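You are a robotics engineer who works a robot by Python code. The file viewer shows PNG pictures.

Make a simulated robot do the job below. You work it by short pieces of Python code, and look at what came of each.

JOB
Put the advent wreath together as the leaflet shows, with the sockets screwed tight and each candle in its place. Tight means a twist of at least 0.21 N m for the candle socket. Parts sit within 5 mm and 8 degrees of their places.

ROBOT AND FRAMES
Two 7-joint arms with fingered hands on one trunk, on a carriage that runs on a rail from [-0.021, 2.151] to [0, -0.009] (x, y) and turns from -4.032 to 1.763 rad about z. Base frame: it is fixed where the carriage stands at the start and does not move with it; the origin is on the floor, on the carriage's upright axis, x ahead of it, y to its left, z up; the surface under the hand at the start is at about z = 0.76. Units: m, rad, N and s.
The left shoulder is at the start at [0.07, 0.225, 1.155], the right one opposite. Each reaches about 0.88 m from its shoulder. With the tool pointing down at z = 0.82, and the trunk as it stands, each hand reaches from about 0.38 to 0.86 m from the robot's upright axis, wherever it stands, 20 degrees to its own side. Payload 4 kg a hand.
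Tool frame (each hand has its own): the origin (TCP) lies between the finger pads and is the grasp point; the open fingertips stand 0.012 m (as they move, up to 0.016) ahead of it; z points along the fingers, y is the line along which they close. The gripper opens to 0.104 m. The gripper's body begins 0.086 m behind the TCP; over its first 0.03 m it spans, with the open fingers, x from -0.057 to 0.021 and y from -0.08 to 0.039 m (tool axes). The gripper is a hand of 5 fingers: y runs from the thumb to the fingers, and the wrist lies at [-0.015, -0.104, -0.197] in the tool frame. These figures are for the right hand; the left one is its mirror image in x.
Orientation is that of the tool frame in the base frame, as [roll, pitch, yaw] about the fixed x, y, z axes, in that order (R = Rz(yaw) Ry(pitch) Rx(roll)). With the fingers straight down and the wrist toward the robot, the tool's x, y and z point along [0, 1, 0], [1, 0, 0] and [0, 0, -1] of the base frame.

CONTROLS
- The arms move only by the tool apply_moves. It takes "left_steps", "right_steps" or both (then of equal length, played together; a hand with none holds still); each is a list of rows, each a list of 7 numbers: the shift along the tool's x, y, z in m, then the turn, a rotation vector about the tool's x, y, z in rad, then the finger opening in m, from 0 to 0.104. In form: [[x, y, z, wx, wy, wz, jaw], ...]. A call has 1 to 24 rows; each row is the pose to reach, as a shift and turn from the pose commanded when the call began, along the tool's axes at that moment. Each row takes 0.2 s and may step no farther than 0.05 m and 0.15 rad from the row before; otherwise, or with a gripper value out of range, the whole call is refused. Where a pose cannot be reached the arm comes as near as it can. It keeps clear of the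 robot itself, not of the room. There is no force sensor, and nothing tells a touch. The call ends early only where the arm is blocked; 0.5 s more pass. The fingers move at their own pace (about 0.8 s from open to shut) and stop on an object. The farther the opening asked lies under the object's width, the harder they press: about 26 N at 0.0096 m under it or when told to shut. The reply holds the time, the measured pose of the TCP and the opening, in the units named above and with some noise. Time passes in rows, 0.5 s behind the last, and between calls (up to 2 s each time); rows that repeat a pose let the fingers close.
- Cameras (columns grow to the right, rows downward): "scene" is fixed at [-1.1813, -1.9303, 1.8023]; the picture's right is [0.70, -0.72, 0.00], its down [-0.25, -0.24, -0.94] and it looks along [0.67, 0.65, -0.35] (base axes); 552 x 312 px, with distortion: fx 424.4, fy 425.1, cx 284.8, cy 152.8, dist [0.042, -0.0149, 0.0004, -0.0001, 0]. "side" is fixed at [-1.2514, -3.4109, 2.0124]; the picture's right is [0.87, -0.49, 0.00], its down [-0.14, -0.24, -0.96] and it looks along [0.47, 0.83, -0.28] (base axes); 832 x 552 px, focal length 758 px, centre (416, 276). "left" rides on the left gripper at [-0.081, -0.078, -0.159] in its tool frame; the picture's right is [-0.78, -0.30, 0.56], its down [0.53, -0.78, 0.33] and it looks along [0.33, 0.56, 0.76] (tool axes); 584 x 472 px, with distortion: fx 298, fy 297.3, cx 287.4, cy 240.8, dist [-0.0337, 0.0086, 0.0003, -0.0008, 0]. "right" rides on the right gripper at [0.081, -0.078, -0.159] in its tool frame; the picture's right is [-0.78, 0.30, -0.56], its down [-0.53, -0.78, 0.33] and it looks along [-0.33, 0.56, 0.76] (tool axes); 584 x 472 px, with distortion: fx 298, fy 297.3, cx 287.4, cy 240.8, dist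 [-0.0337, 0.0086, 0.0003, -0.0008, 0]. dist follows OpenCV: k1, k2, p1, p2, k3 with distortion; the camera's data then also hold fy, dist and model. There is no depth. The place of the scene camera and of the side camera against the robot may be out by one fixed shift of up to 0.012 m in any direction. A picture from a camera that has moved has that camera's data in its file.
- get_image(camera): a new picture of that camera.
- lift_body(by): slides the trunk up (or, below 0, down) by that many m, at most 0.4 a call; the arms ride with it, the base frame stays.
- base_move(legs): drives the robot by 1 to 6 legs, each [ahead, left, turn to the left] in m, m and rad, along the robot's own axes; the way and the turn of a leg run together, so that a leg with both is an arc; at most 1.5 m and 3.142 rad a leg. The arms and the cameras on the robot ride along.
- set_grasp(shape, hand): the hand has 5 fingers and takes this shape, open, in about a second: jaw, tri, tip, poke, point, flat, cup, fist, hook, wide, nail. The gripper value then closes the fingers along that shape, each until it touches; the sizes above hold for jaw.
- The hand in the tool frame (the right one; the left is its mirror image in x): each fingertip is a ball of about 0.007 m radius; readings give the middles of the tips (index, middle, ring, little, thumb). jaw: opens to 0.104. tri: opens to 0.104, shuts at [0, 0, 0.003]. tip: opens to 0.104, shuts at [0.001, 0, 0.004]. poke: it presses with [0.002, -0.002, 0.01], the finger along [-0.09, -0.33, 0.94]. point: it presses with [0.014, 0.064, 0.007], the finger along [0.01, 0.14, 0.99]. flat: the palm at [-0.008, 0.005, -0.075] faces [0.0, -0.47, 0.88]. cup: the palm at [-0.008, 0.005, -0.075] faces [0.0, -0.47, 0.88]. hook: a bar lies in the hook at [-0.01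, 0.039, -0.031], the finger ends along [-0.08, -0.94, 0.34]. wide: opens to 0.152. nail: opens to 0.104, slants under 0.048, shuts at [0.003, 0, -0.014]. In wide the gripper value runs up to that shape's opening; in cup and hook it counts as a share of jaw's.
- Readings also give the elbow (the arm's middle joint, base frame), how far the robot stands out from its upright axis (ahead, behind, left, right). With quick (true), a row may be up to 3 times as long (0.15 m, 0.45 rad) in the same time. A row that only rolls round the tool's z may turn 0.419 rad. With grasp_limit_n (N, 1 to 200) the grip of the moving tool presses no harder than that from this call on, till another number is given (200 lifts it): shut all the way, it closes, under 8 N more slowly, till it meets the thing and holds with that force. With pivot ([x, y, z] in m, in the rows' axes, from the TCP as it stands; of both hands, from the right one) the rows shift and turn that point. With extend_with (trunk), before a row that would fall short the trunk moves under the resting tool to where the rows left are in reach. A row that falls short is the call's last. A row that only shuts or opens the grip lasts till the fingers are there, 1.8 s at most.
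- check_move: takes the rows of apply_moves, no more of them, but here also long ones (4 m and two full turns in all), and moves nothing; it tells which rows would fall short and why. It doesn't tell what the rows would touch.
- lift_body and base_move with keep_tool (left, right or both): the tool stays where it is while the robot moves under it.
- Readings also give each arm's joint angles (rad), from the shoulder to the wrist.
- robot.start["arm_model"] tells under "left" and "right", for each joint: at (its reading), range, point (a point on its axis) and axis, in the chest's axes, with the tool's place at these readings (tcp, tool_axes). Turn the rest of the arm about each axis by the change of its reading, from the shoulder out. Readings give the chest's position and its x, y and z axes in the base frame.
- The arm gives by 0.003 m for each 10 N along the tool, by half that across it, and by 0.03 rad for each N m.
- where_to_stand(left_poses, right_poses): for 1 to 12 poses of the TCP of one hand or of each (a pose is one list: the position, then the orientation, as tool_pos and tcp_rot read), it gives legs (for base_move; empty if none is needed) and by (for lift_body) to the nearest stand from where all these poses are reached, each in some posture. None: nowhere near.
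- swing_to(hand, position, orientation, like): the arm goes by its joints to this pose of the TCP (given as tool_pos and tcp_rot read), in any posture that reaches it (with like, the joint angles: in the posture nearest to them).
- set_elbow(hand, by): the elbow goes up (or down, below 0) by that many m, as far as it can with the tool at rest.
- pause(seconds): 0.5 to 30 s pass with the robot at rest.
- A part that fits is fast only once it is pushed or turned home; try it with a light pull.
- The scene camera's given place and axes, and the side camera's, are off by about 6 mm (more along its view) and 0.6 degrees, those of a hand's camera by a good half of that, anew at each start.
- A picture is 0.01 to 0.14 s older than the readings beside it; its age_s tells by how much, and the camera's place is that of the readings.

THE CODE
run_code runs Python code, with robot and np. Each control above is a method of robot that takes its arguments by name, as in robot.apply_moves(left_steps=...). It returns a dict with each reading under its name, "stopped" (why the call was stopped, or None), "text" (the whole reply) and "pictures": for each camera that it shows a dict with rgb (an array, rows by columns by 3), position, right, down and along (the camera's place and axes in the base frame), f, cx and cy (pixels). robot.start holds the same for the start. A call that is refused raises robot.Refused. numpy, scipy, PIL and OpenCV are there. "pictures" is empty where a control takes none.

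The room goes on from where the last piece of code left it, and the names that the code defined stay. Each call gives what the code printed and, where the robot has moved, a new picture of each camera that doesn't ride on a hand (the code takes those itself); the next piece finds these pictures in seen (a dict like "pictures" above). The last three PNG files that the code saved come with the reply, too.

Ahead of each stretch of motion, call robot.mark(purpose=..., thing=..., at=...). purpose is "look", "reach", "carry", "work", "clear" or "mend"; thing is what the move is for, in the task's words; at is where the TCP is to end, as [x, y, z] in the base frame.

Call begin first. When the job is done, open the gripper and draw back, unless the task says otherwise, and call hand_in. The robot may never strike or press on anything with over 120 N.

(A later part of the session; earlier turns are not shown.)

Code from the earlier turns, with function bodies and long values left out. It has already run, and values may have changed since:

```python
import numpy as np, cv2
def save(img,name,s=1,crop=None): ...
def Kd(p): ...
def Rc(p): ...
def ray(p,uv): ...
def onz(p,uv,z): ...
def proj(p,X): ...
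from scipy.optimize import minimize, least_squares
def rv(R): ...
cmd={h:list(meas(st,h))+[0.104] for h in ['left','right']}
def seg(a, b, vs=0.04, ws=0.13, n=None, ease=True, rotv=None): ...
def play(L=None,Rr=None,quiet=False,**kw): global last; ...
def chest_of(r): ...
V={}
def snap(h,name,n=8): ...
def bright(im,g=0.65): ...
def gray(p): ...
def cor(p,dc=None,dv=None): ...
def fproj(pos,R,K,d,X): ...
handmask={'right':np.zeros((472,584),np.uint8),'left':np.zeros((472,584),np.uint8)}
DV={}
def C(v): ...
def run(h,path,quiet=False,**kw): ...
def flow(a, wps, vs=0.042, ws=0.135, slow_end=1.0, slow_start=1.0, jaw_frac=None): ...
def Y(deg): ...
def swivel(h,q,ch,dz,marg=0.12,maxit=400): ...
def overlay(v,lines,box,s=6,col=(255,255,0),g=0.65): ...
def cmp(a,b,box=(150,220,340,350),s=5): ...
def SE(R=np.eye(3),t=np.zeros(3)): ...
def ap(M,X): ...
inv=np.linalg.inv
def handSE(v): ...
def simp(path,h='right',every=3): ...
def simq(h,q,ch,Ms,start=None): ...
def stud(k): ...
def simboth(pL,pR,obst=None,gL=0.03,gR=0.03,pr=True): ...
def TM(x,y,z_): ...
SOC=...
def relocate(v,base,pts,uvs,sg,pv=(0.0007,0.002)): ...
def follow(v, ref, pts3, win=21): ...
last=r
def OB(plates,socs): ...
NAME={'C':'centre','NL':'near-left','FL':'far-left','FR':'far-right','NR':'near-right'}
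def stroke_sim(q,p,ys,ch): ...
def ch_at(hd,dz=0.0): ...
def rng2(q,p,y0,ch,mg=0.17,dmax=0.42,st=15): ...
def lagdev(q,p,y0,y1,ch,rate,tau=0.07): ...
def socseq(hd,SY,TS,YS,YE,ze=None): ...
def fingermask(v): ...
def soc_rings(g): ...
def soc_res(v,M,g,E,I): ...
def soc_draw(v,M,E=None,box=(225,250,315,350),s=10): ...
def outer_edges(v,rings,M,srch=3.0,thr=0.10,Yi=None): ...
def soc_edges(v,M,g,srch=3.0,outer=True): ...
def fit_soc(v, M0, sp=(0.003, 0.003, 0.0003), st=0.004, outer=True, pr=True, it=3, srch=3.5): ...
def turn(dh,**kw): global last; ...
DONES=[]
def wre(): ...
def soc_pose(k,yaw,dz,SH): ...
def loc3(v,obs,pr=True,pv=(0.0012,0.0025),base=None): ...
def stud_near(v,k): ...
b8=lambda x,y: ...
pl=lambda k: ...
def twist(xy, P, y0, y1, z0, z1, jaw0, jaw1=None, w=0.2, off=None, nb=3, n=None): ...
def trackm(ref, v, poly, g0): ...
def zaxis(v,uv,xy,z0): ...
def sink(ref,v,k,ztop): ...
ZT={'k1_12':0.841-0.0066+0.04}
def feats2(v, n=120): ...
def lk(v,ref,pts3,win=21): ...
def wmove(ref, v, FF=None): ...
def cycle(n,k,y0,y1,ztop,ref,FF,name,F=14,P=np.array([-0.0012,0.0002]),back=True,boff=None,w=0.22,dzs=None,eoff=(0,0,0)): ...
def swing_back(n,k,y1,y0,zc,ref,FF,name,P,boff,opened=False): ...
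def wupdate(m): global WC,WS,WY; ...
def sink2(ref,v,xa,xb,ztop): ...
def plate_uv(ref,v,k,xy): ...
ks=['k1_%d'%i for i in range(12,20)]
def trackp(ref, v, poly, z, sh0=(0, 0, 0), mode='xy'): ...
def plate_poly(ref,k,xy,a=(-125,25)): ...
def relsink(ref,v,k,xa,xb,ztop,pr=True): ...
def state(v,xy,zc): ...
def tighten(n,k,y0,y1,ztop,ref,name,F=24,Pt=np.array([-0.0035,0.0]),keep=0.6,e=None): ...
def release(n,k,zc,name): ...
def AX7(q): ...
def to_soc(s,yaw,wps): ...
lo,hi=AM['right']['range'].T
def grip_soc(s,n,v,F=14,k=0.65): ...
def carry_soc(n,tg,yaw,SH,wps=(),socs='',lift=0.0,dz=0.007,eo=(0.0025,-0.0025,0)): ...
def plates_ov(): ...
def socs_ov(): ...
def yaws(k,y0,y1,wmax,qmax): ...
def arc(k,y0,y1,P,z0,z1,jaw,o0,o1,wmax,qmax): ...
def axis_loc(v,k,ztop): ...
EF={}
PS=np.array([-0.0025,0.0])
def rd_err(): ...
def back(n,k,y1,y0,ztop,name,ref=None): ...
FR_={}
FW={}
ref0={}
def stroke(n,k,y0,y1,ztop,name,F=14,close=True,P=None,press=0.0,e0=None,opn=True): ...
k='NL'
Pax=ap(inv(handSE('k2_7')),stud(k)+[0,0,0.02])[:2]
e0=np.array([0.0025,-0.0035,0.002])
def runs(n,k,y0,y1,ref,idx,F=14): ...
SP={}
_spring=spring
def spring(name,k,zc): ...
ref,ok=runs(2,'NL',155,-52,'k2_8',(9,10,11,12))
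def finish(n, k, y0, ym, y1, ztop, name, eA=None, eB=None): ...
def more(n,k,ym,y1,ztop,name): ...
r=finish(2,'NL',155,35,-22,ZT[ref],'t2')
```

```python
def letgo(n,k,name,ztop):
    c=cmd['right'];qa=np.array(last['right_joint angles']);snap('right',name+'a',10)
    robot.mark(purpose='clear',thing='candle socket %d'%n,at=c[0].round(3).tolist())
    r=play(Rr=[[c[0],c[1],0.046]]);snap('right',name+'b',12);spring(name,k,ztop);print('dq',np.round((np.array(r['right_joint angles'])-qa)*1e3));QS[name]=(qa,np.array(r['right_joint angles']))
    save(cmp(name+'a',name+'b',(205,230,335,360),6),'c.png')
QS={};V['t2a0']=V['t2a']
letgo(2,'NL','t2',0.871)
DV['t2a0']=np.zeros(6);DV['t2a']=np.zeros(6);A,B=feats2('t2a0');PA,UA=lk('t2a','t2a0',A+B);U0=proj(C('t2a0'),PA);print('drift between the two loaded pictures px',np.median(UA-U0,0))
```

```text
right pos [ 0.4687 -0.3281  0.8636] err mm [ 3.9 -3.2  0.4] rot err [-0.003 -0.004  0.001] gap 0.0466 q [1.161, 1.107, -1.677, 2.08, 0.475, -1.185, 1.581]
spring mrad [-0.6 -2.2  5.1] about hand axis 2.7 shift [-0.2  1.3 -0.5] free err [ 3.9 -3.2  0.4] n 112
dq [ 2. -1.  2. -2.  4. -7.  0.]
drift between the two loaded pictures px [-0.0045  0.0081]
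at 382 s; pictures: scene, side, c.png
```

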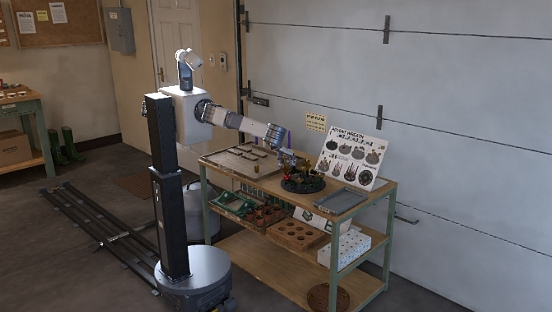

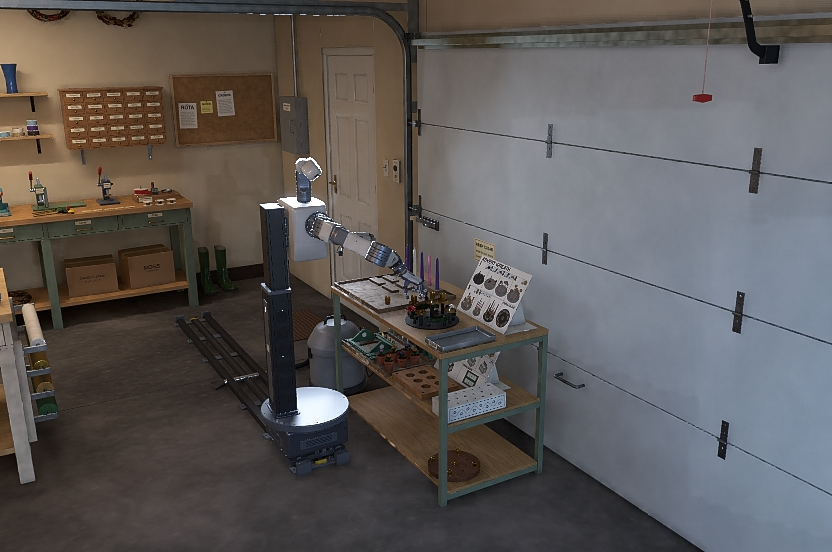

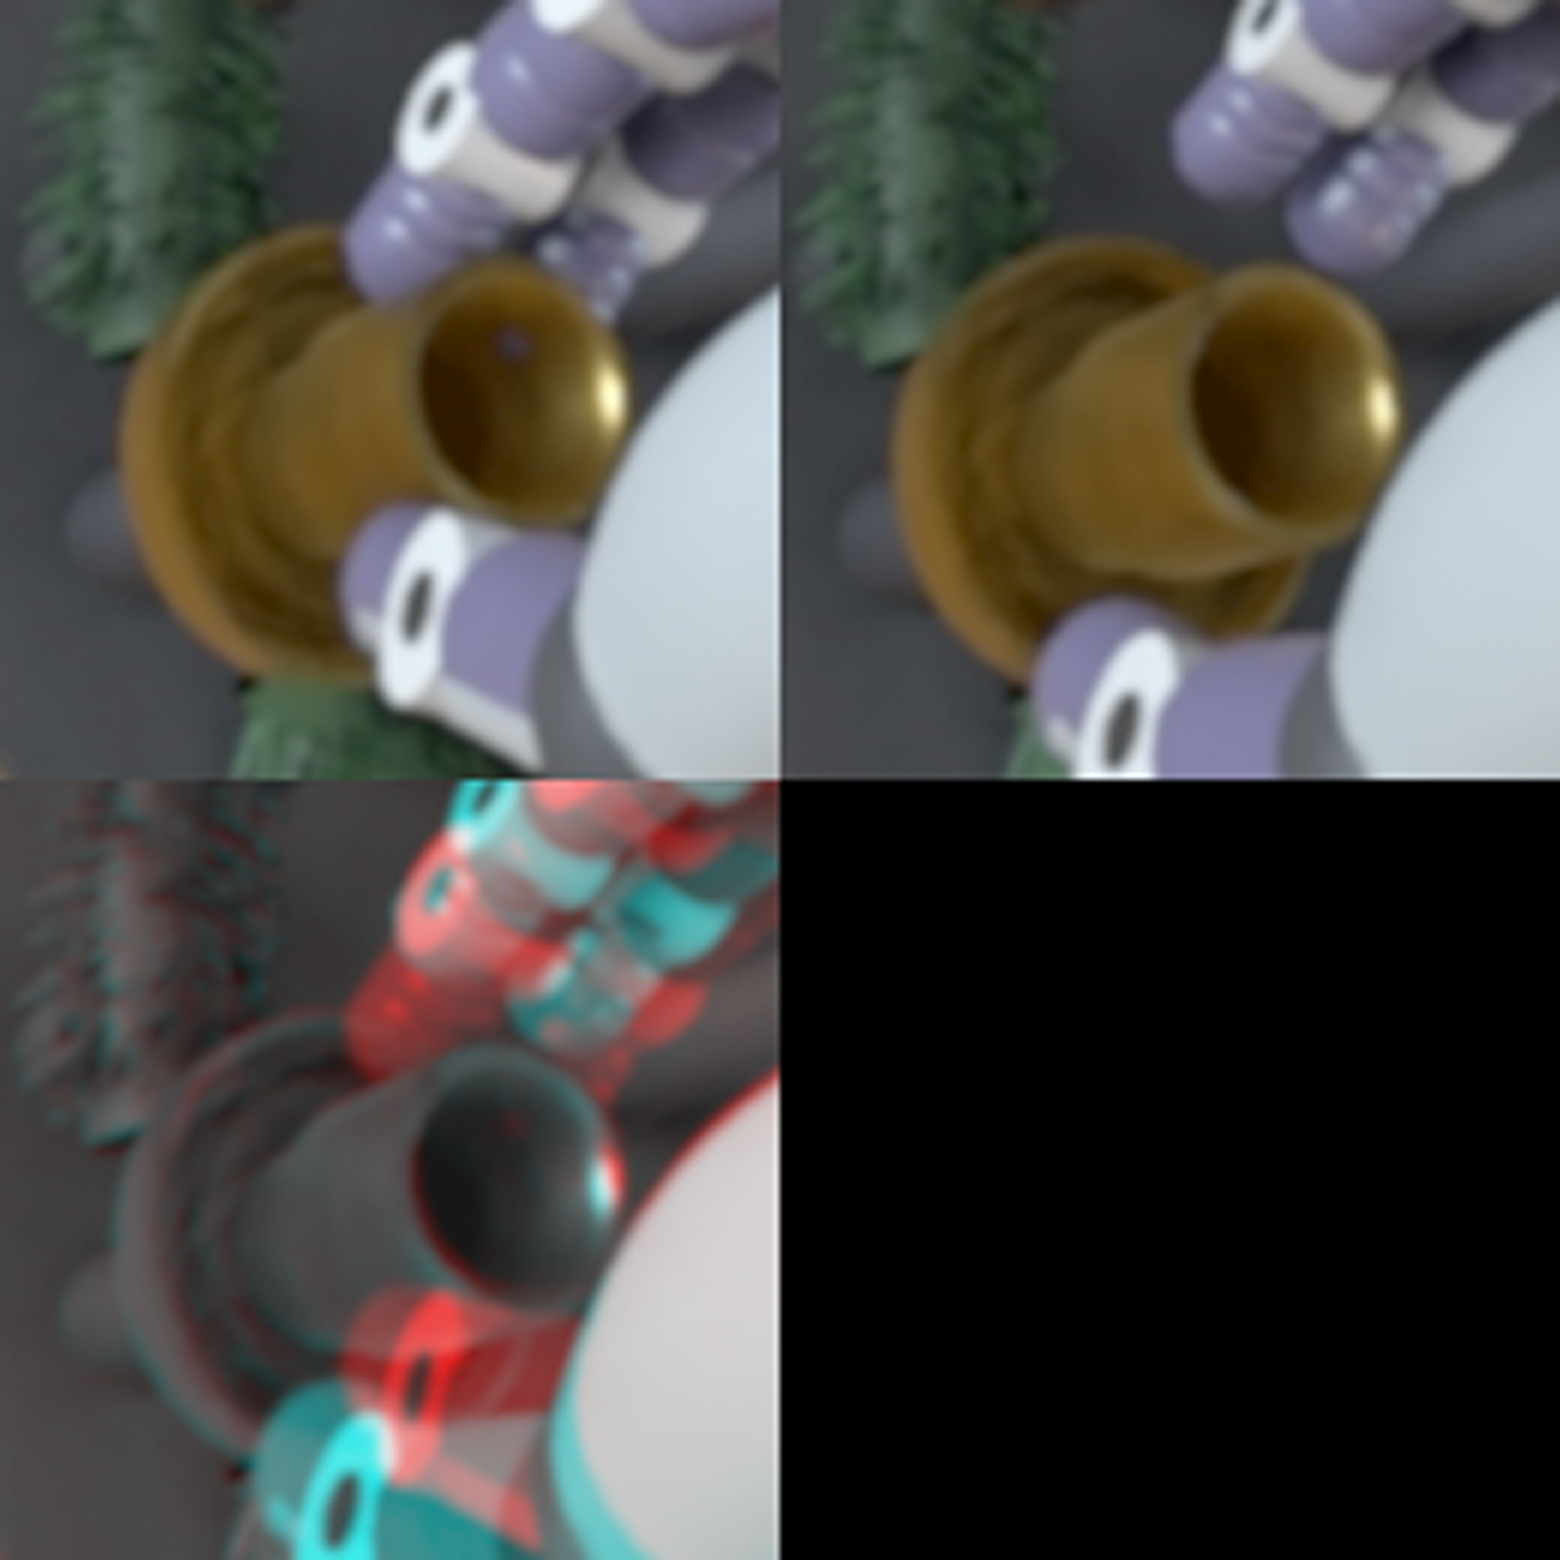

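```python
def feats3(v,n=260):
    g=gray(V[v]).astype(np.uint8);m=(cv2.dilate(handmask['right'],np.ones((31,31),np.uint8))==0).astype(np.uint8);cv2.circle(m,(272,298),70,0,-1);m[:12]=m[-12:]=0;m[:,:12]=m[:,-12:]=0
    Pp=cv2.goodFeaturesToTrack(g,n,0.01,10,mask=m)[:,0];A,B=feats2(v,200);out=A+B;U=proj(C(v),np.array(out));p=C(v);far=[]
    for u in Pp:
        if np.linalg.norm(U-u,axis=1).min()<9: continue
        o,d=ray(p,u);X=onz(p,u,0.762) if d[2]<-0.02 else None
        if X is not None and 0.29<X[0]<0.9 and -0.9<X[1]<0.4: continue
        t=min(3.0,(0.05-o[2])/d[2]) if d[2]<-0.02 else 3.0
        if d[0]>0: t=min(t,(1.25-o[0])/d[0])
        far.append(o+d*t)
    return out,far
def spring3(a,b,pr=True):
    DV[a]=np.zeros(6);DV[b]=np.zeros(6);near,far=feats3(a);res=[]
    for pts in (near,near+far):
        DV[b]=np.zeros(6);PA,UA=lk(b,a,pts)
        def f(d):
            p=cor(V[b],dv=d);return np.r_[((fproj(p['position'],Rc(p),*Kd(p),PA)-UA)/0.15).ravel(),d/np.array([0.004]*3+[0.01]*3)]
        o=least_squares(f,np.zeros(6),x_scale=1e-3,loss='soft_l1',f_scale=1.0);DV[b]=o.x;cov=np.linalg.inv(o.jac.T@o.jac)
        Ha,Hb=handSE(a),handSE(b);w=Ha[:3,:3].T@rv(Hb[:3,:3]@Ha[:3,:3].T);d=Ha[:3,:3].T@(Hb[:3,3]-Ha[:3,3])
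        if pr: print(a,'n',len(PA),'rot',np.round(w*1e3,1),'shift',np.round(d*1e3,2),'sd rot',np.round(np.sqrt(np.diag(cov))[3:]*1e3,2),'med px %.2f'%(np.median(np.abs(o.fun[:-6]))*0.15))
    Ra,Rb=V[a]['tcp'][1],V[b]['tcp'][1]
    if pr: print('   readings rot',np.round(Ra.T@rv(Rb@Ra.T)*1e3,1),'shift',np.round(Ra.T@(V[b]['tcp'][0]-V[a]['tcp'][0])*1e3,1))
    return w,d
SAVE={v_:DV[v_].copy() for v_ in ('t1_2','t1_3')}
for a,b in [('t1_2','t1_3'),('t1_4a','t1_4b'),('t2a','t2b')]+[('k2_%da'%i,'k2_%db'%i) for i in range(8,13)]: spring3(a,b)
DV.update(SAVE)
for v_ in ks: print(v_,np.round(rv(handSE(v_)[:3,:3]@V[v_]['cmd'][1].T)*1e3,1),np.round((handSE(v_)[:3,3]-V[v_]['cmd'][0])*1e3,1))
for v_ in ['k2_%d'%i for i in range(8,13)]: print(v_,np.round(rv(handSE(v_)[:3,:3]@V[v_]['cmd'][1].T)*1e3,1),np.round((handSE(v_)[:3,3]-V[v_]['cmd'][0])*1e3,1))
```

```text
t1_2 n 57 rot [-2.  -1.5 10.8] shift [-1.76  1.   -1.07] sd rot [0.29 0.43 0.22] med px 0.15
t1_2 n 84 rot [-1.6 -1.2 10.7] shift [-1.76  1.02 -1.08] sd rot [0.16 0.18 0.15] med px 0.10
   readings rot [-1.2 -1.  10. ] shift [-2.8  1.   0.1]
t1_4a n 55 rot [ 5.2 -7.1  9.4] shift [-5.85  1.36 -1.07] sd rot [0.4  0.35 0.12] med px 0.08
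t1_4a n 63 rot [ 4.3 -8.3  9.9] shift [-5.77  1.32 -0.8 ] sd rot [0.35 0.43 0.14] med px 0.13
   readings rot [ 3. -7.  5.] shift [-6.1 -0.2 -1.7]
t2a n 112 rot [-0.5 -2.3  5.1] shift [-0.22  1.29 -0.58] sd rot [0.34 0.21 0.16] med px 0.13
t2a n 132 rot [-1.5 -1.5  4.5] shift [-0.4  1.3 -0.3] sd rot [0.31 0.17 0.18] med px 0.15
   readings rot [ 0. -2.  5.] shift [-0.   1.   0.2]
k2_8a n 72 rot [ 1.1 -0.5  0.2] shift [2.31 0.18 2.27] sd rot [0.38 0.37 0.31] med px 0.12
k2_8a n 121 rot [ 0.8 -0.9  0.2] shift [2.33 0.2  2.34] sd rot [0.2  0.09 0.21] med px 0.12
   readings rot [ 1.  0. -3.] shift [2.8 0.1 1.9]
k2_9a n 75 rot [-0.4 -7.   0. ] shift [ 0.77 -1.02 -0.94] sd rot [0.34 0.32 0.3 ] med px 0.08
k2_9a n 123 rot [-0.3 -7.5  0.5] shift [ 0.88 -1.07 -1.01] sd rot [0.18 0.09 0.19] med px 0.11
   readings rot [ 0. -8. -1.] shift [ 0.2 -0.4 -1.4]
k2_10a n 75 rot [-2.7 -3.7 -3.3] shift [ 1.09  0.07 -0.66] sd rot [0.39 0.32 0.31] med px 0.08
k2_10a n 125 rot [-2.5 -4.3 -3.1] shift [ 1.15  0.03 -0.76] sd rot [0.18 0.08 0.18] med px 0.08
   readings rot [-1. -3. -2.] shift [ 1.8  0.1 -1.4]
k2_11a n 71 rot [ 0.5 -0.6 -3.1] shift [-0.21 -0.52 -1.18] sd rot [0.39 0.34 0.31] med px 0.10
k2_11a n 121 rot [ 0.4 -0.5 -2.7] shift [-0.11 -0.56 -1.17] sd rot [0.22 0.11 0.23] med px 0.13
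   readings rot [ 1. -1. -4.] shift [-1.4  0.2  1.1]
k2_12a n 73 rot [ 2.1 -6.3  1.1] shift [-0.05 -0.01 -0.58] sd rot [0.42 0.35 0.31] med px 0.11
k2_12a n 125 rot [ 2.2 -7.1  1. ] shift [-0.03 -0.02 -0.67] sd rot [0.21 0.1  0.2 ] med px 0.14
   readings rot [ 2. -7. -2.] shift [ 1.6  0.5 -1.1]
k1_12 [ 5.  -0.8 -5.4] [ 2.6 -3.4  1.2]
k1_13 [ 4.6 -2.   3.1] [ 3.6 -4.1  1.9]
k1_14 [ 4.6  1.3 -0.8] [ 3.2 -2.9  1.5]
k1_15 [ 1.4  3.  -1.5] [ 2.1 -3.2  1.8]
k1_16 [ 7.5 -1.5 -3.2] [ 3.  -3.7  2.3]
k1_17 [ 4.  -1.8 -1.8] [ 2.8 -3.4  2.7]
k1_18 [ 1.2  4.7 -2.4] [ 4.4 -3.1  1.4]
k1_19 [-0.1 -3.6 -3.7] [ 3.4 -2.9  2.2]
k2_8 [ 3.9 -4.3  3.5] [ 2.4 -4.9  2.2]
k2_9 [ 2.8 -5.2  0.3] [ 2.3 -4.2  2.4]
k2_10 [-0.8 -5.2 -1.1] [ 3.4 -3.8  3.4]
k2_11 [-0.7 -4.7  3.8] [ 2.5 -5.   2.2]
k2_12 [ 2.  -4.   6.3] [ 3.1 -5.5  2.3]
at 382 s; pictures: none, as the robot has not moved
```

```python
k='NL';zt=0.871;zc=zt-0.0072;c=cmd['right'];xy=stud(k)[:2]
save(axis_loc('t2b',k,zt),'b.png');print(np.round(ap(inv(handSE('t2b')),np.r_[xy,zc])*1e3,2));EF[k,-22]=handSE('t2b')[:3,3]-c[0];print(EF[k,-22],EF[k,-52])
EF[k,-54]=0.5*(EF[k,-52]+EF[k,-22])
tw=arc(k,-22,-54,PS,zc,zc,0.0,-EF[k,-22],-EF[k,-54],0.15,0.35)
robot.mark(purpose='work',thing='tighten candle socket 2',at=np.r_[xy,zc].round(3).tolist())
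r=play(Rr=[[c[0],c[1],0.0]]+tw,grasp_limit_n=200);snap('right','u2a0',10);print(r['right_fingertips'])
r=play(Rr=[list(cmd['right'])]);snap('right','u2a',10);print(r['right_fingertips'])
spring3('u2a0','u2a')
save(np.hstack([overlay(v_,[],(205,240,325,360),5) for v_ in ('t2a','u2a0','u2a')]),'a.png')
```

```text
t2b camera shift [ 1.01 -0.56 -0.  ] n 5 21
[-3.4  -0.88 -0.17]
[ 0.0042 -0.0033  0.0005] [ 0.0031 -0.0035  0.0007]
right pos [ 0.4704 -0.328   0.8637] err mm [ 5.1 -1.9  0.5] rot err [ 0.001 -0.011  0.015] gap 0.0183 q [1.126, 0.939, -1.599, 2.018, 0.56, -1.611, 2.026]
[[0.0096, 0.0127, 0.0026], [-0.0071, 0.0186, 0.0038], [-0.0259, -0.0066, -0.0642], [-0.0364, -0.0078, -0.0688], [-0.0054, -0.0186, 0.002]]
right pos [ 0.4703 -0.3281  0.8637] err mm [ 5.  -2.   0.5] rot err [ 0.001 -0.011  0.013] gap 0.0179 q [1.126, 0.939, -1.599, 2.018, 0.56, -1.613, 2.026]
[[0.0101, 0.0134, 0.0029], [-0.0071, 0.0186, 0.0038], [-0.0251, -0.0061, -0.0637], [-0.0366, -0.006, -0.07], [-0.0054, -0.0186, 0.002]]
u2a0 n 72 rot [-0.3 -0.6  1.3] shift [-0.05 -0.01  0.07] sd rot [0.29 0.3  0.27] med px 0.06
u2a0 n 125 rot [-0.2 -0.9  1.4] shift [-0.02 -0.04 -0.01] sd rot [0.17 0.08 0.18] med px 0.08
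   readings rot [-0. -0.  2.] shift [-0.1  0.  -0. ]
at 385 s; pictures: scene, side, b.png, a.png
```

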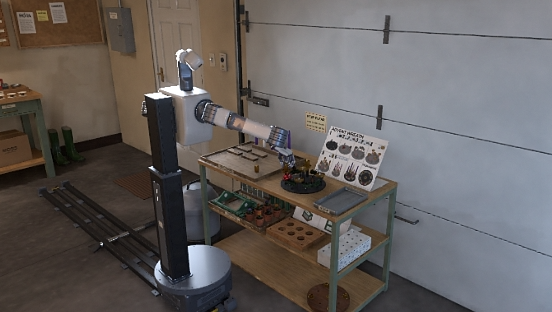

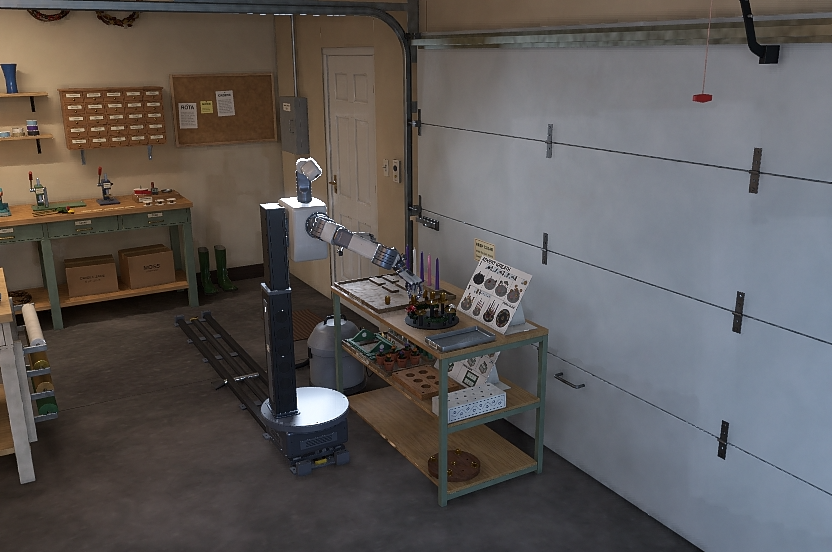

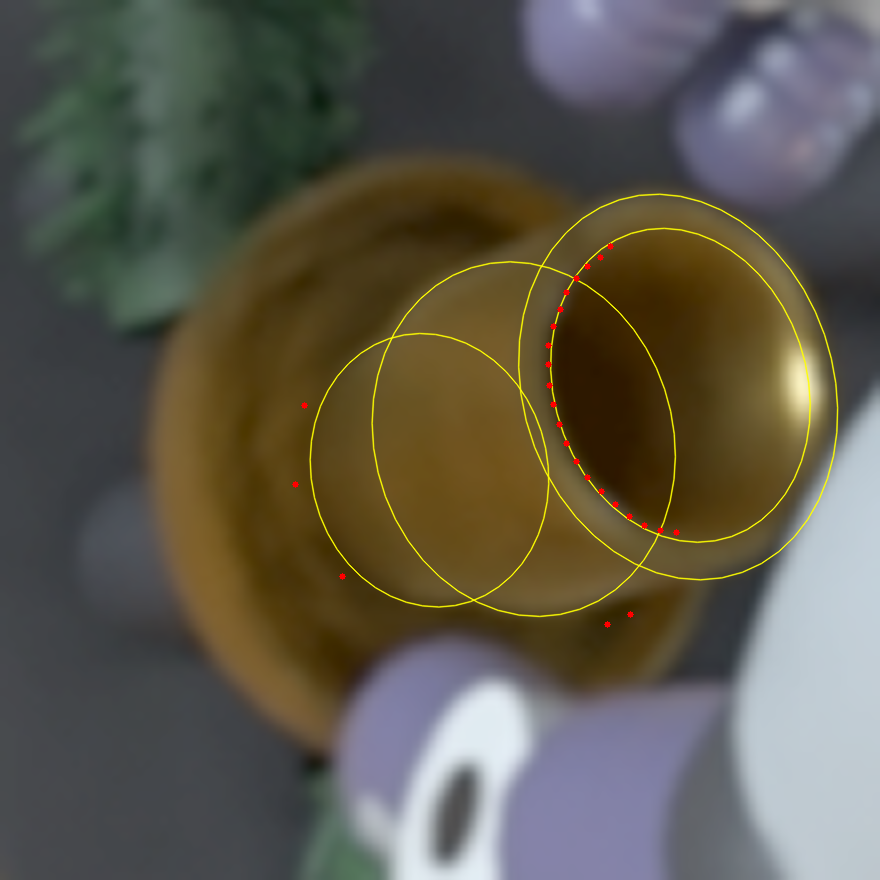

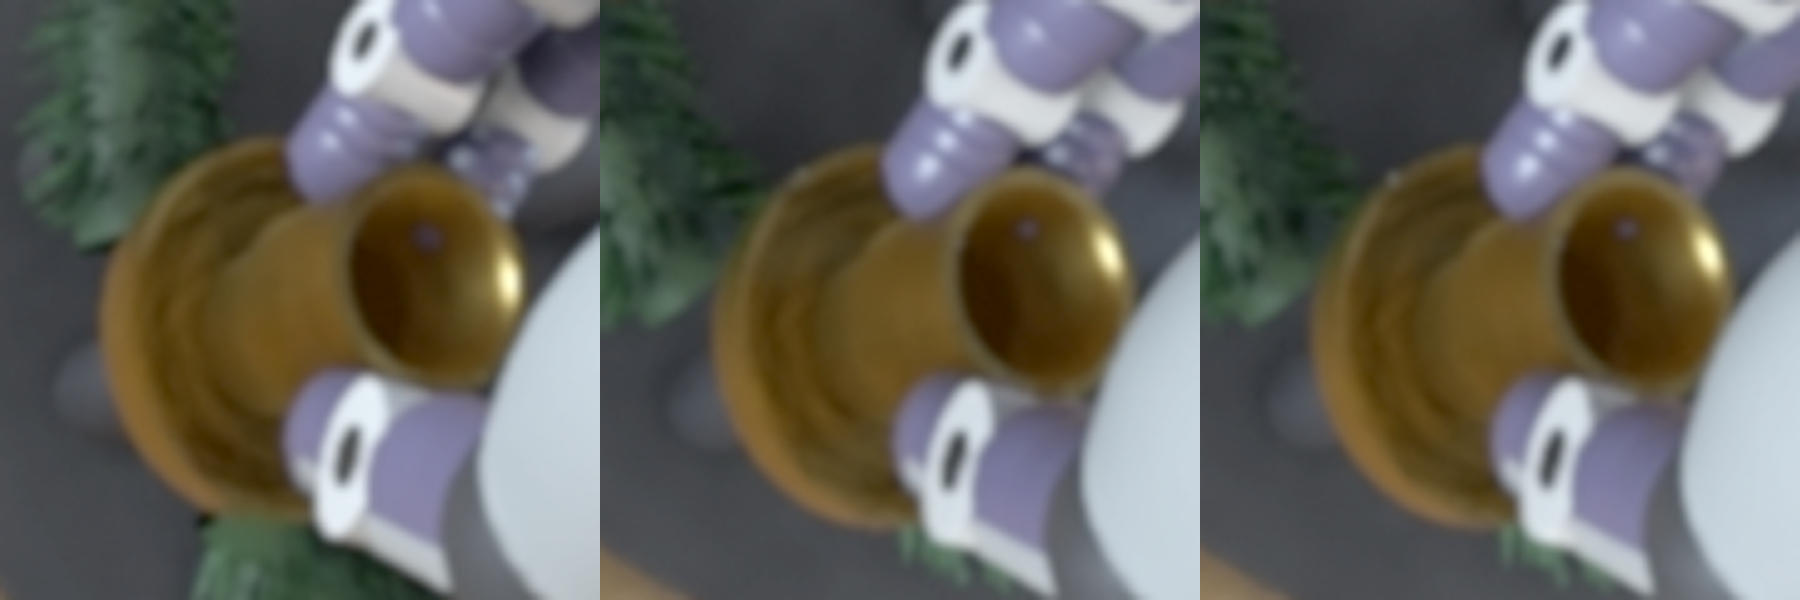

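```python
c=cmd['right'];qa=np.array(last['right_joint angles'])
robot.mark(purpose='clear',thing='candle socket 2',at=c[0].round(3).tolist())
r=play(Rr=[[c[0],c[1],0.046]]);snap('right','u2b',12);spring3('u2a','u2b');print('dq',np.round((np.array(r['right_joint angles'])-qa)*1e3))
wmove('k2_8b','u2b')
save(cmp('u2a','u2b',(205,230,335,360),6),'c.png')
```

```text
right pos [ 0.4679 -0.3293  0.8639] err mm [ 2.6 -3.2  0.7] rot err [ 0.    -0.006 -0.   ] gap 0.0464 q [1.124, 0.939, -1.597, 2.016, 0.567, -1.62, 2.033]
u2a n 72 rot [ 2.8 -5.6 12.2] shift [-3.25  0.07  0.15] sd rot [0.34 0.34 0.31] med px 0.11
u2a n 126 rot [ 2.6 -4.4 11.8] shift [-3.39  0.15  0.32] sd rot [0.19 0.08 0.2 ] med px 0.12
   readings rot [ 1.9 -5.1 13. ] shift [-2.6 -0.5 -0.2]
dq [-2.  0.  2. -2.  7. -7.  7.]
wreath moved k2_8b->u2b [-0.02  0.03] mm 0.01 deg n 46 23
at 387 s; pictures: scene, side, c.png
```

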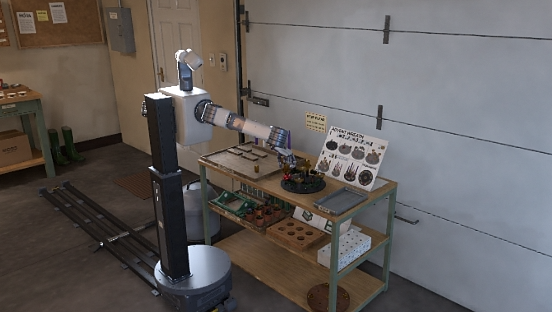

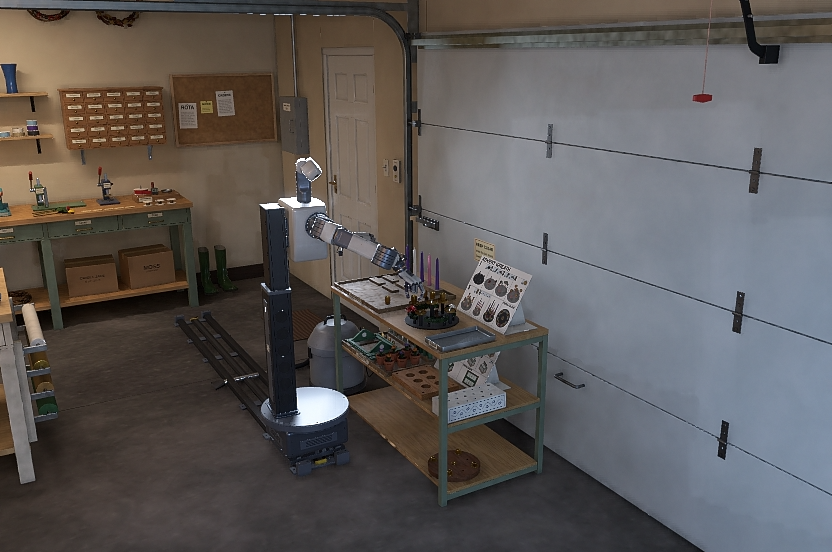

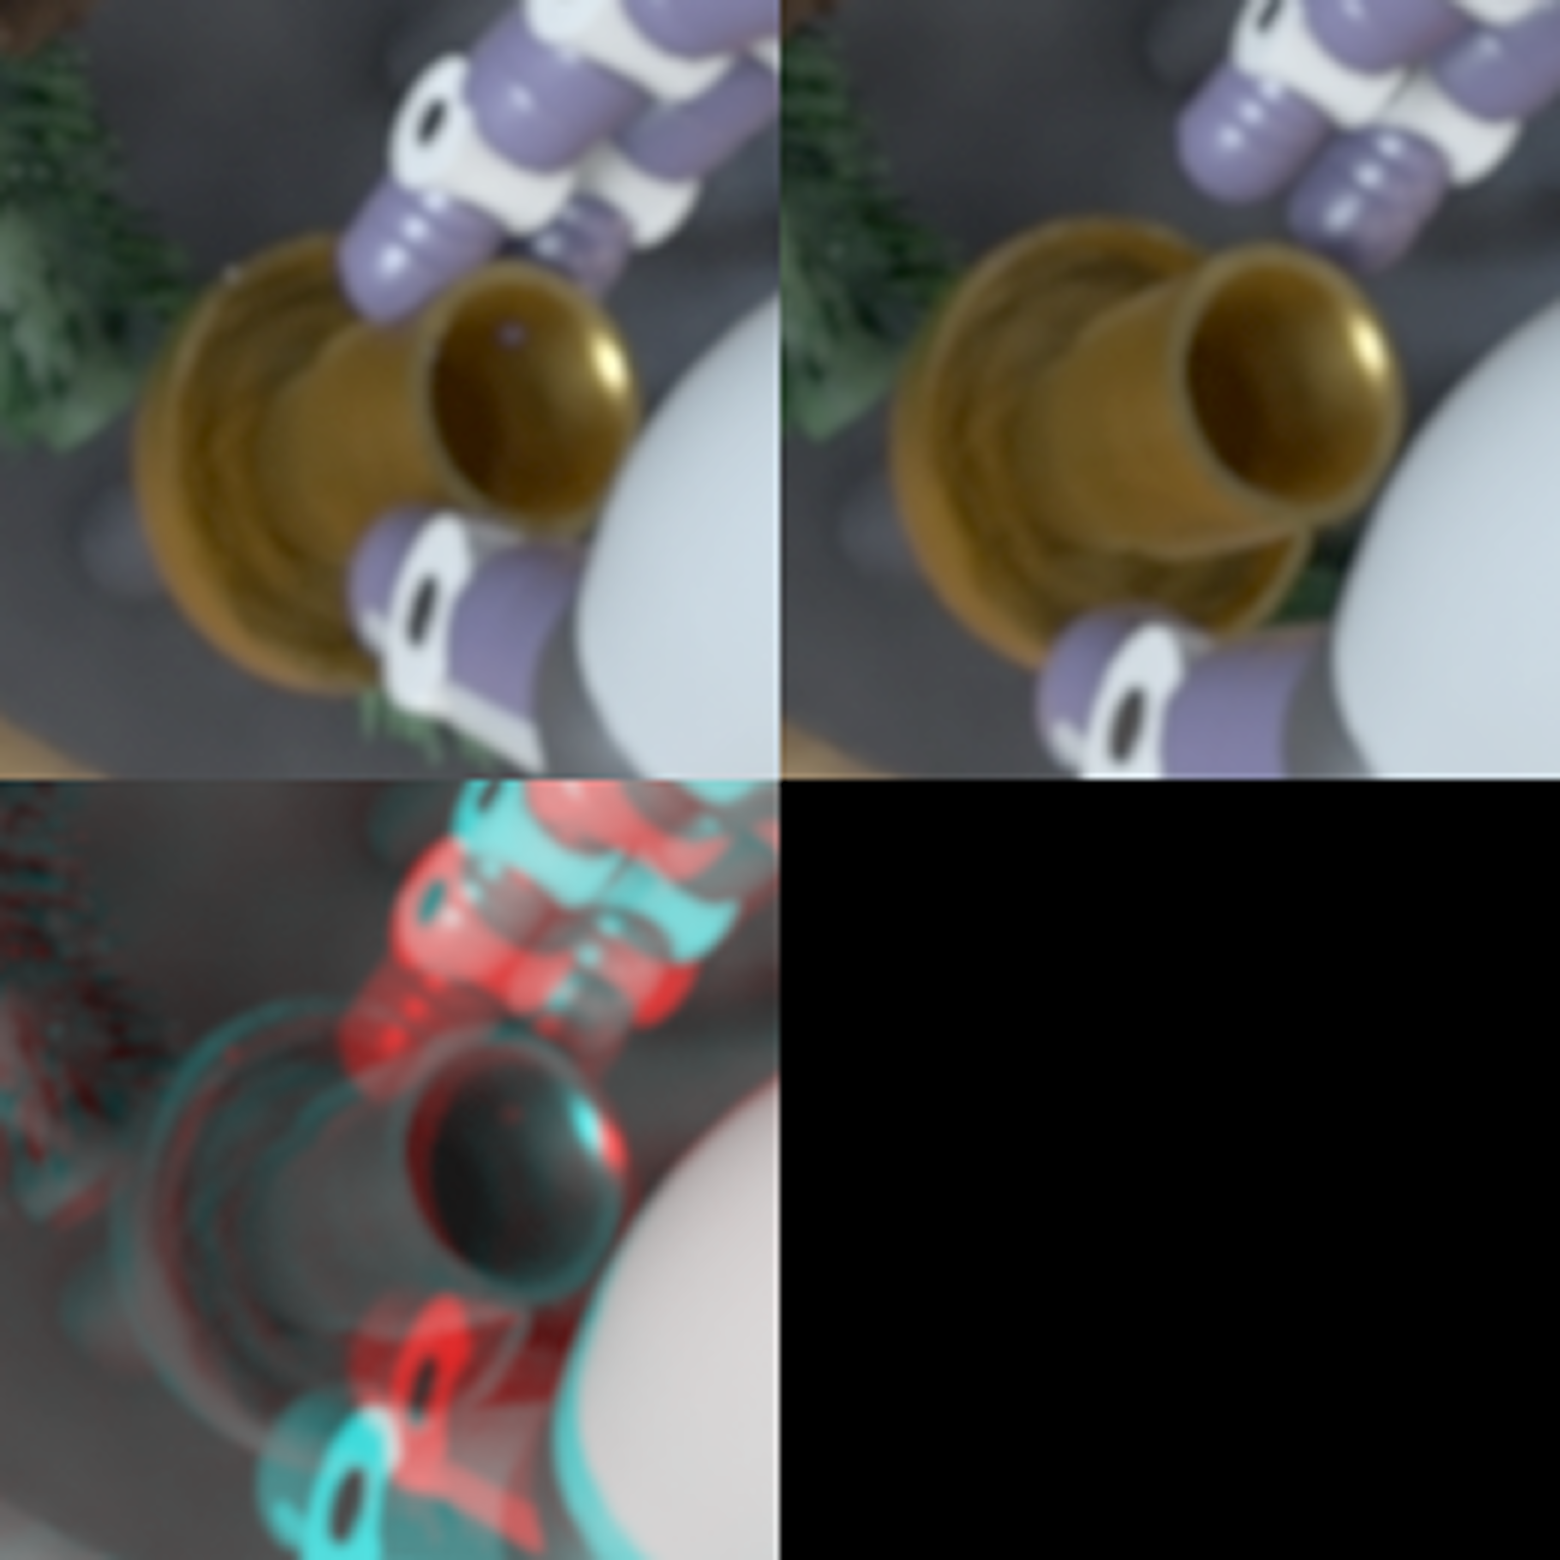

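```python
DONES.append('NL');print(DONES,last['right_elbow'])
def to_soc(s,yaw,wps,y_up=None):
    c=cmd['right'];u=[c[0]+[0,0,0.016],c[1],0.046];hv=[np.r_[SOC[s],0.832]-[0.002,-0.0025,0],Y(yaw),0.046];h0=[hv[0]+[0,-0.006,0.03],hv[1],0.046]
    return seg(c,u,n=2,ease=False)+flow(u,[[c[0]+[0,0.003,0.042],c[1],0.046]]+wps+[h0,hv],vs=0.042)
chh=chest_of(last)
for yp in (10,35):
    pR=to_soc('C',yp,[[np.array([0.455,-0.22,0.905]),Y((yp-54)/2),0.046]])
    o=simp(pR,every=4);simboth(None,pR,OB([],'CDE'));q=o[-1][0]
    for dz in (0,-0.04,-0.08):
        q1=swivel('right',q,chh,dz)[0] if dz else q
        E_,mg,dq,qs,els=simq('right',q1,chh,[SE(Y(yp),[*SOC['C'],0.80]),SE(Y(yp),[*SOC['C'],0.87]),SE(Y((yp+100)/2),[0.40,-0.3,0.915]),SE(Y(100),stud('NR')+[0,0,0.06]),SE(Y(100),stud('NR')+[0,0,0.025])])
        p=stud('NR')+[0,0,0.025];r_=rng2(qs[-1],p,100,chh,st=5,dmax=0.5,mg=0.19);ys=np.arange(r_[1][0],r_[0][0]-1,-5);o2=stroke_sim(r_[1][1],p,ys,chh)
        print(yp,dz,round(E_,4),round(mg,2),round(dq,1),np.round(els[-1],2),'range',r_[0][0],r_[1][0],'max rate %.2f'%(max(x[3] for x in o2)/np.radians(5)))
```

```text
['FL', 'NL'] [0.2204, -0.5086, 1.1369]
0 [ 1.13  0.94 -1.59  2.03  0.58 -1.64  2.03] [ 0.22 -0.51  1.14] 0.0002 m 0.37
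4 [ 1.2   0.92 -1.59  2.15  0.59 -1.64  1.9 ] [ 0.23 -0.51  1.15] 0.0000 m 0.37
8 [ 1.2   0.8  -1.69  2.2   0.47 -1.44  1.63] [ 0.26 -0.48  1.14] 0.0000 m 0.31
12 [ 1.13  0.65 -1.79  2.09  0.35 -1.22  1.48] [ 0.28 -0.44  1.11] 0.0000 m 0.42
rows 13 arm-arm 0.334 (row 11) obst L 0.128 R 0.005 (row 0) ik err [0.0001 0.0002] marg [0.48 0.31] 
 qL [-0.22  1.21 -0.17  2.03 -0.17 -0.35 -0.04] qR [ 1.13  0.65 -1.79  2.09  0.35 -1.22  1.48] elbows [0.11 0.53 1.11] [ 0.28 -0.44  1.11]
10 0 0.0002 0.28 3.7 [ 0.18 -0.55  1.21] range -125 165 max rate 3.01
10 -0.04 0.0001 0.28 3.5 [ 0.16 -0.55  1.19] range -110 170 max rate 2.84
10 -0.08 0.0001 0.28 3.3 [ 0.15 -0.55  1.16] range -95 145 max rate 2.74
0 [ 1.13  0.94 -1.59  2.03  0.58 -1.64  2.03] [ 0.22 -0.51  1.14] 0.0002 m 0.37
4 [ 1.2   0.95 -1.59  2.14  0.6  -1.62  1.89] [ 0.22 -0.51  1.16] 0.0000 m 0.37
8 [ 1.22  0.93 -1.65  2.22  0.53 -1.38  1.57] [ 0.23 -0.51  1.16] 0.0000 m 0.30
12 [ 1.23  0.86 -1.74  2.18  0.51 -1.07  1.24] [ 0.25 -0.49  1.15] 0.0000 m 0.33
16 [ 1.19  0.74 -1.82  2.05  0.5  -0.84  1.01] [ 0.27 -0.47  1.13] 0.0000 m 0.46
rows 17 arm-arm 0.340 (row 1) obst L 0.128 R 0.005 (row 0) ik err [0.0001 0.0002] marg [0.48 0.29] 
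 qL [-0.22  1.21 -0.17  2.03 -0.17 -0.35 -0.04] qR [ 1.19  0.74 -1.82  2.05  0.5  -0.84  1.01] elbows [0.11 0.53 1.11] [ 0.27 -0.47  1.13]
35 0 0.0003 0.37 3.3 [ 0.18 -0.55  1.21] range -120 165 max rate 3.03
35 -0.04 0.0002 0.37 3.0 [ 0.16 -0.55  1.19] range -105 170 max rate 2.84
35 -0.08 0.0003 0.37 2.8 [ 0.15 -0.55  1.16] range -95 145 max rate 2.74
at 387 s; pictures: none, as the robot has not moved
```

```python
pR=to_soc('C',35,[[np.array([0.455,-0.22,0.905]),Y(-10),0.046]])
robot.mark(purpose='reach',thing='candle socket 3',at=[*np.round(SOC['C'],3).tolist(),0.802])
r=run('right',pR);v='k3_1';snap('right',v,12)
M,E=fit_soc(v,TM(*SOC['C'],0.7687),st=0.001,sp=(0.003,0.003,0.00003));print(M[:3,3],ap(inv(handSE(v)),M[:3,3])*1e3)
save(np.hstack([overlay(v,[],(195,250,315,370),7),soc_draw(v,M,E,(195,250,315,370),7)]),'b.png')
```

```text
right pos [ 0.4374 -0.1064  0.8321] err mm [ 1.9 -2.4  0.1] rot err [-0.002  0.001  0.002] gap 0.0465 q [1.196, 0.745, -1.826, 2.046, 0.515, -0.831, 0.998]
k3_1 fit d [-0.98 -0.16 -0.  ] tilt [-0.    0.01] n 51 19 med 0.33
[ 0.4365 -0.1067  0.7687] [ 1.7428  0.1814 63.4851]
at 390 s; pictures: scene, side, b.png
```

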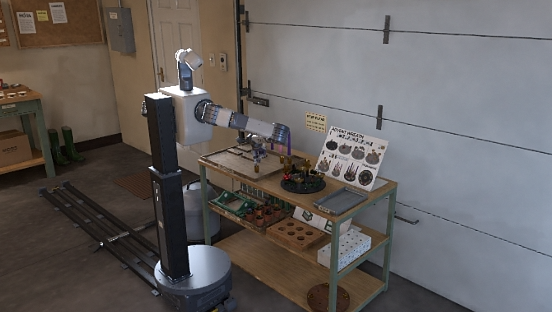

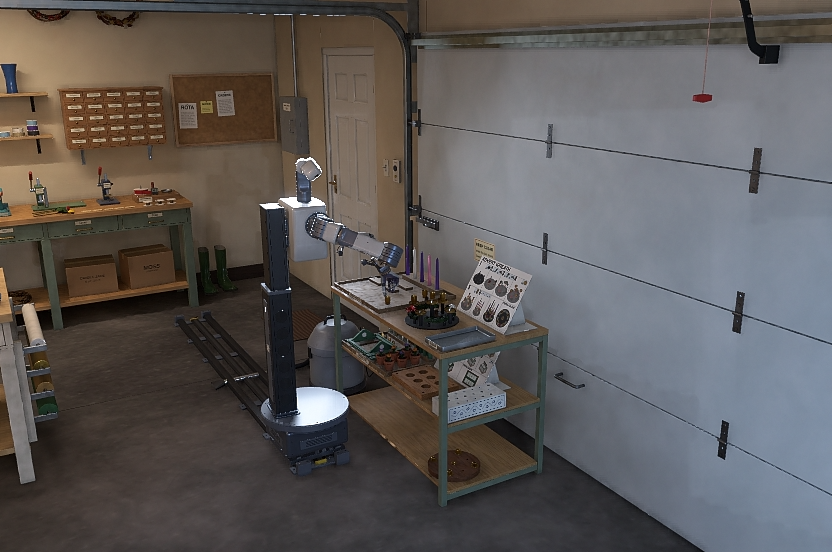

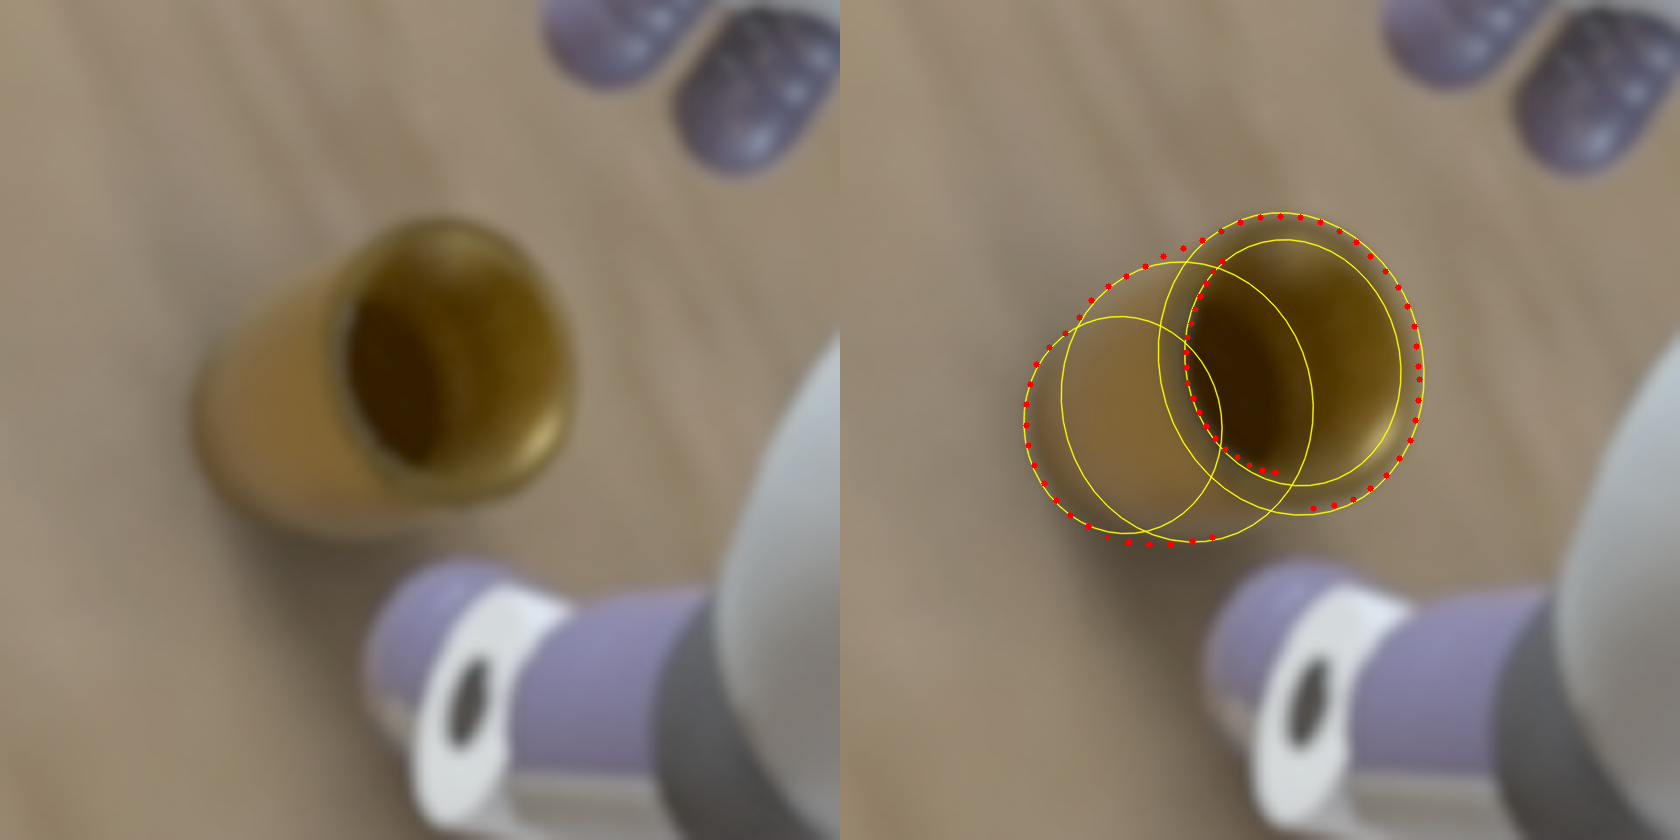

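```python
w,SH=grip_soc('C',3,'k3_1',k=0.95)
```

```text
k3_1 fit d [-0.98 -0.16 -0.  ] tilt [-0.    0.01] n 51 19 med 0.33
right pos [ 0.4365 -0.1051  0.8019] err mm [ 1.9 -2.9 -0.1] rot err [-0.     0.002  0.002] gap 0.0219 q [1.124, 0.719, -1.824, 1.984, 0.443, -0.799, 1.014]
[[0.0092, 0.0175, 0.0041], [-0.0088, 0.0176, 0.0042], [-0.0245, -0.0079, -0.0597], [-0.0361, -0.0072, -0.066], [0.0011, -0.0187, 0.0026]]
k3_2 fit d [1.88 0.95 0.  ] tilt [-0.01  0.21] n 25 11 med 0.15
foot in hand [-1.28  0.44 34.35] axis [-0.09  0.11]
at 393 s; pictures: scene, side, a.png
```

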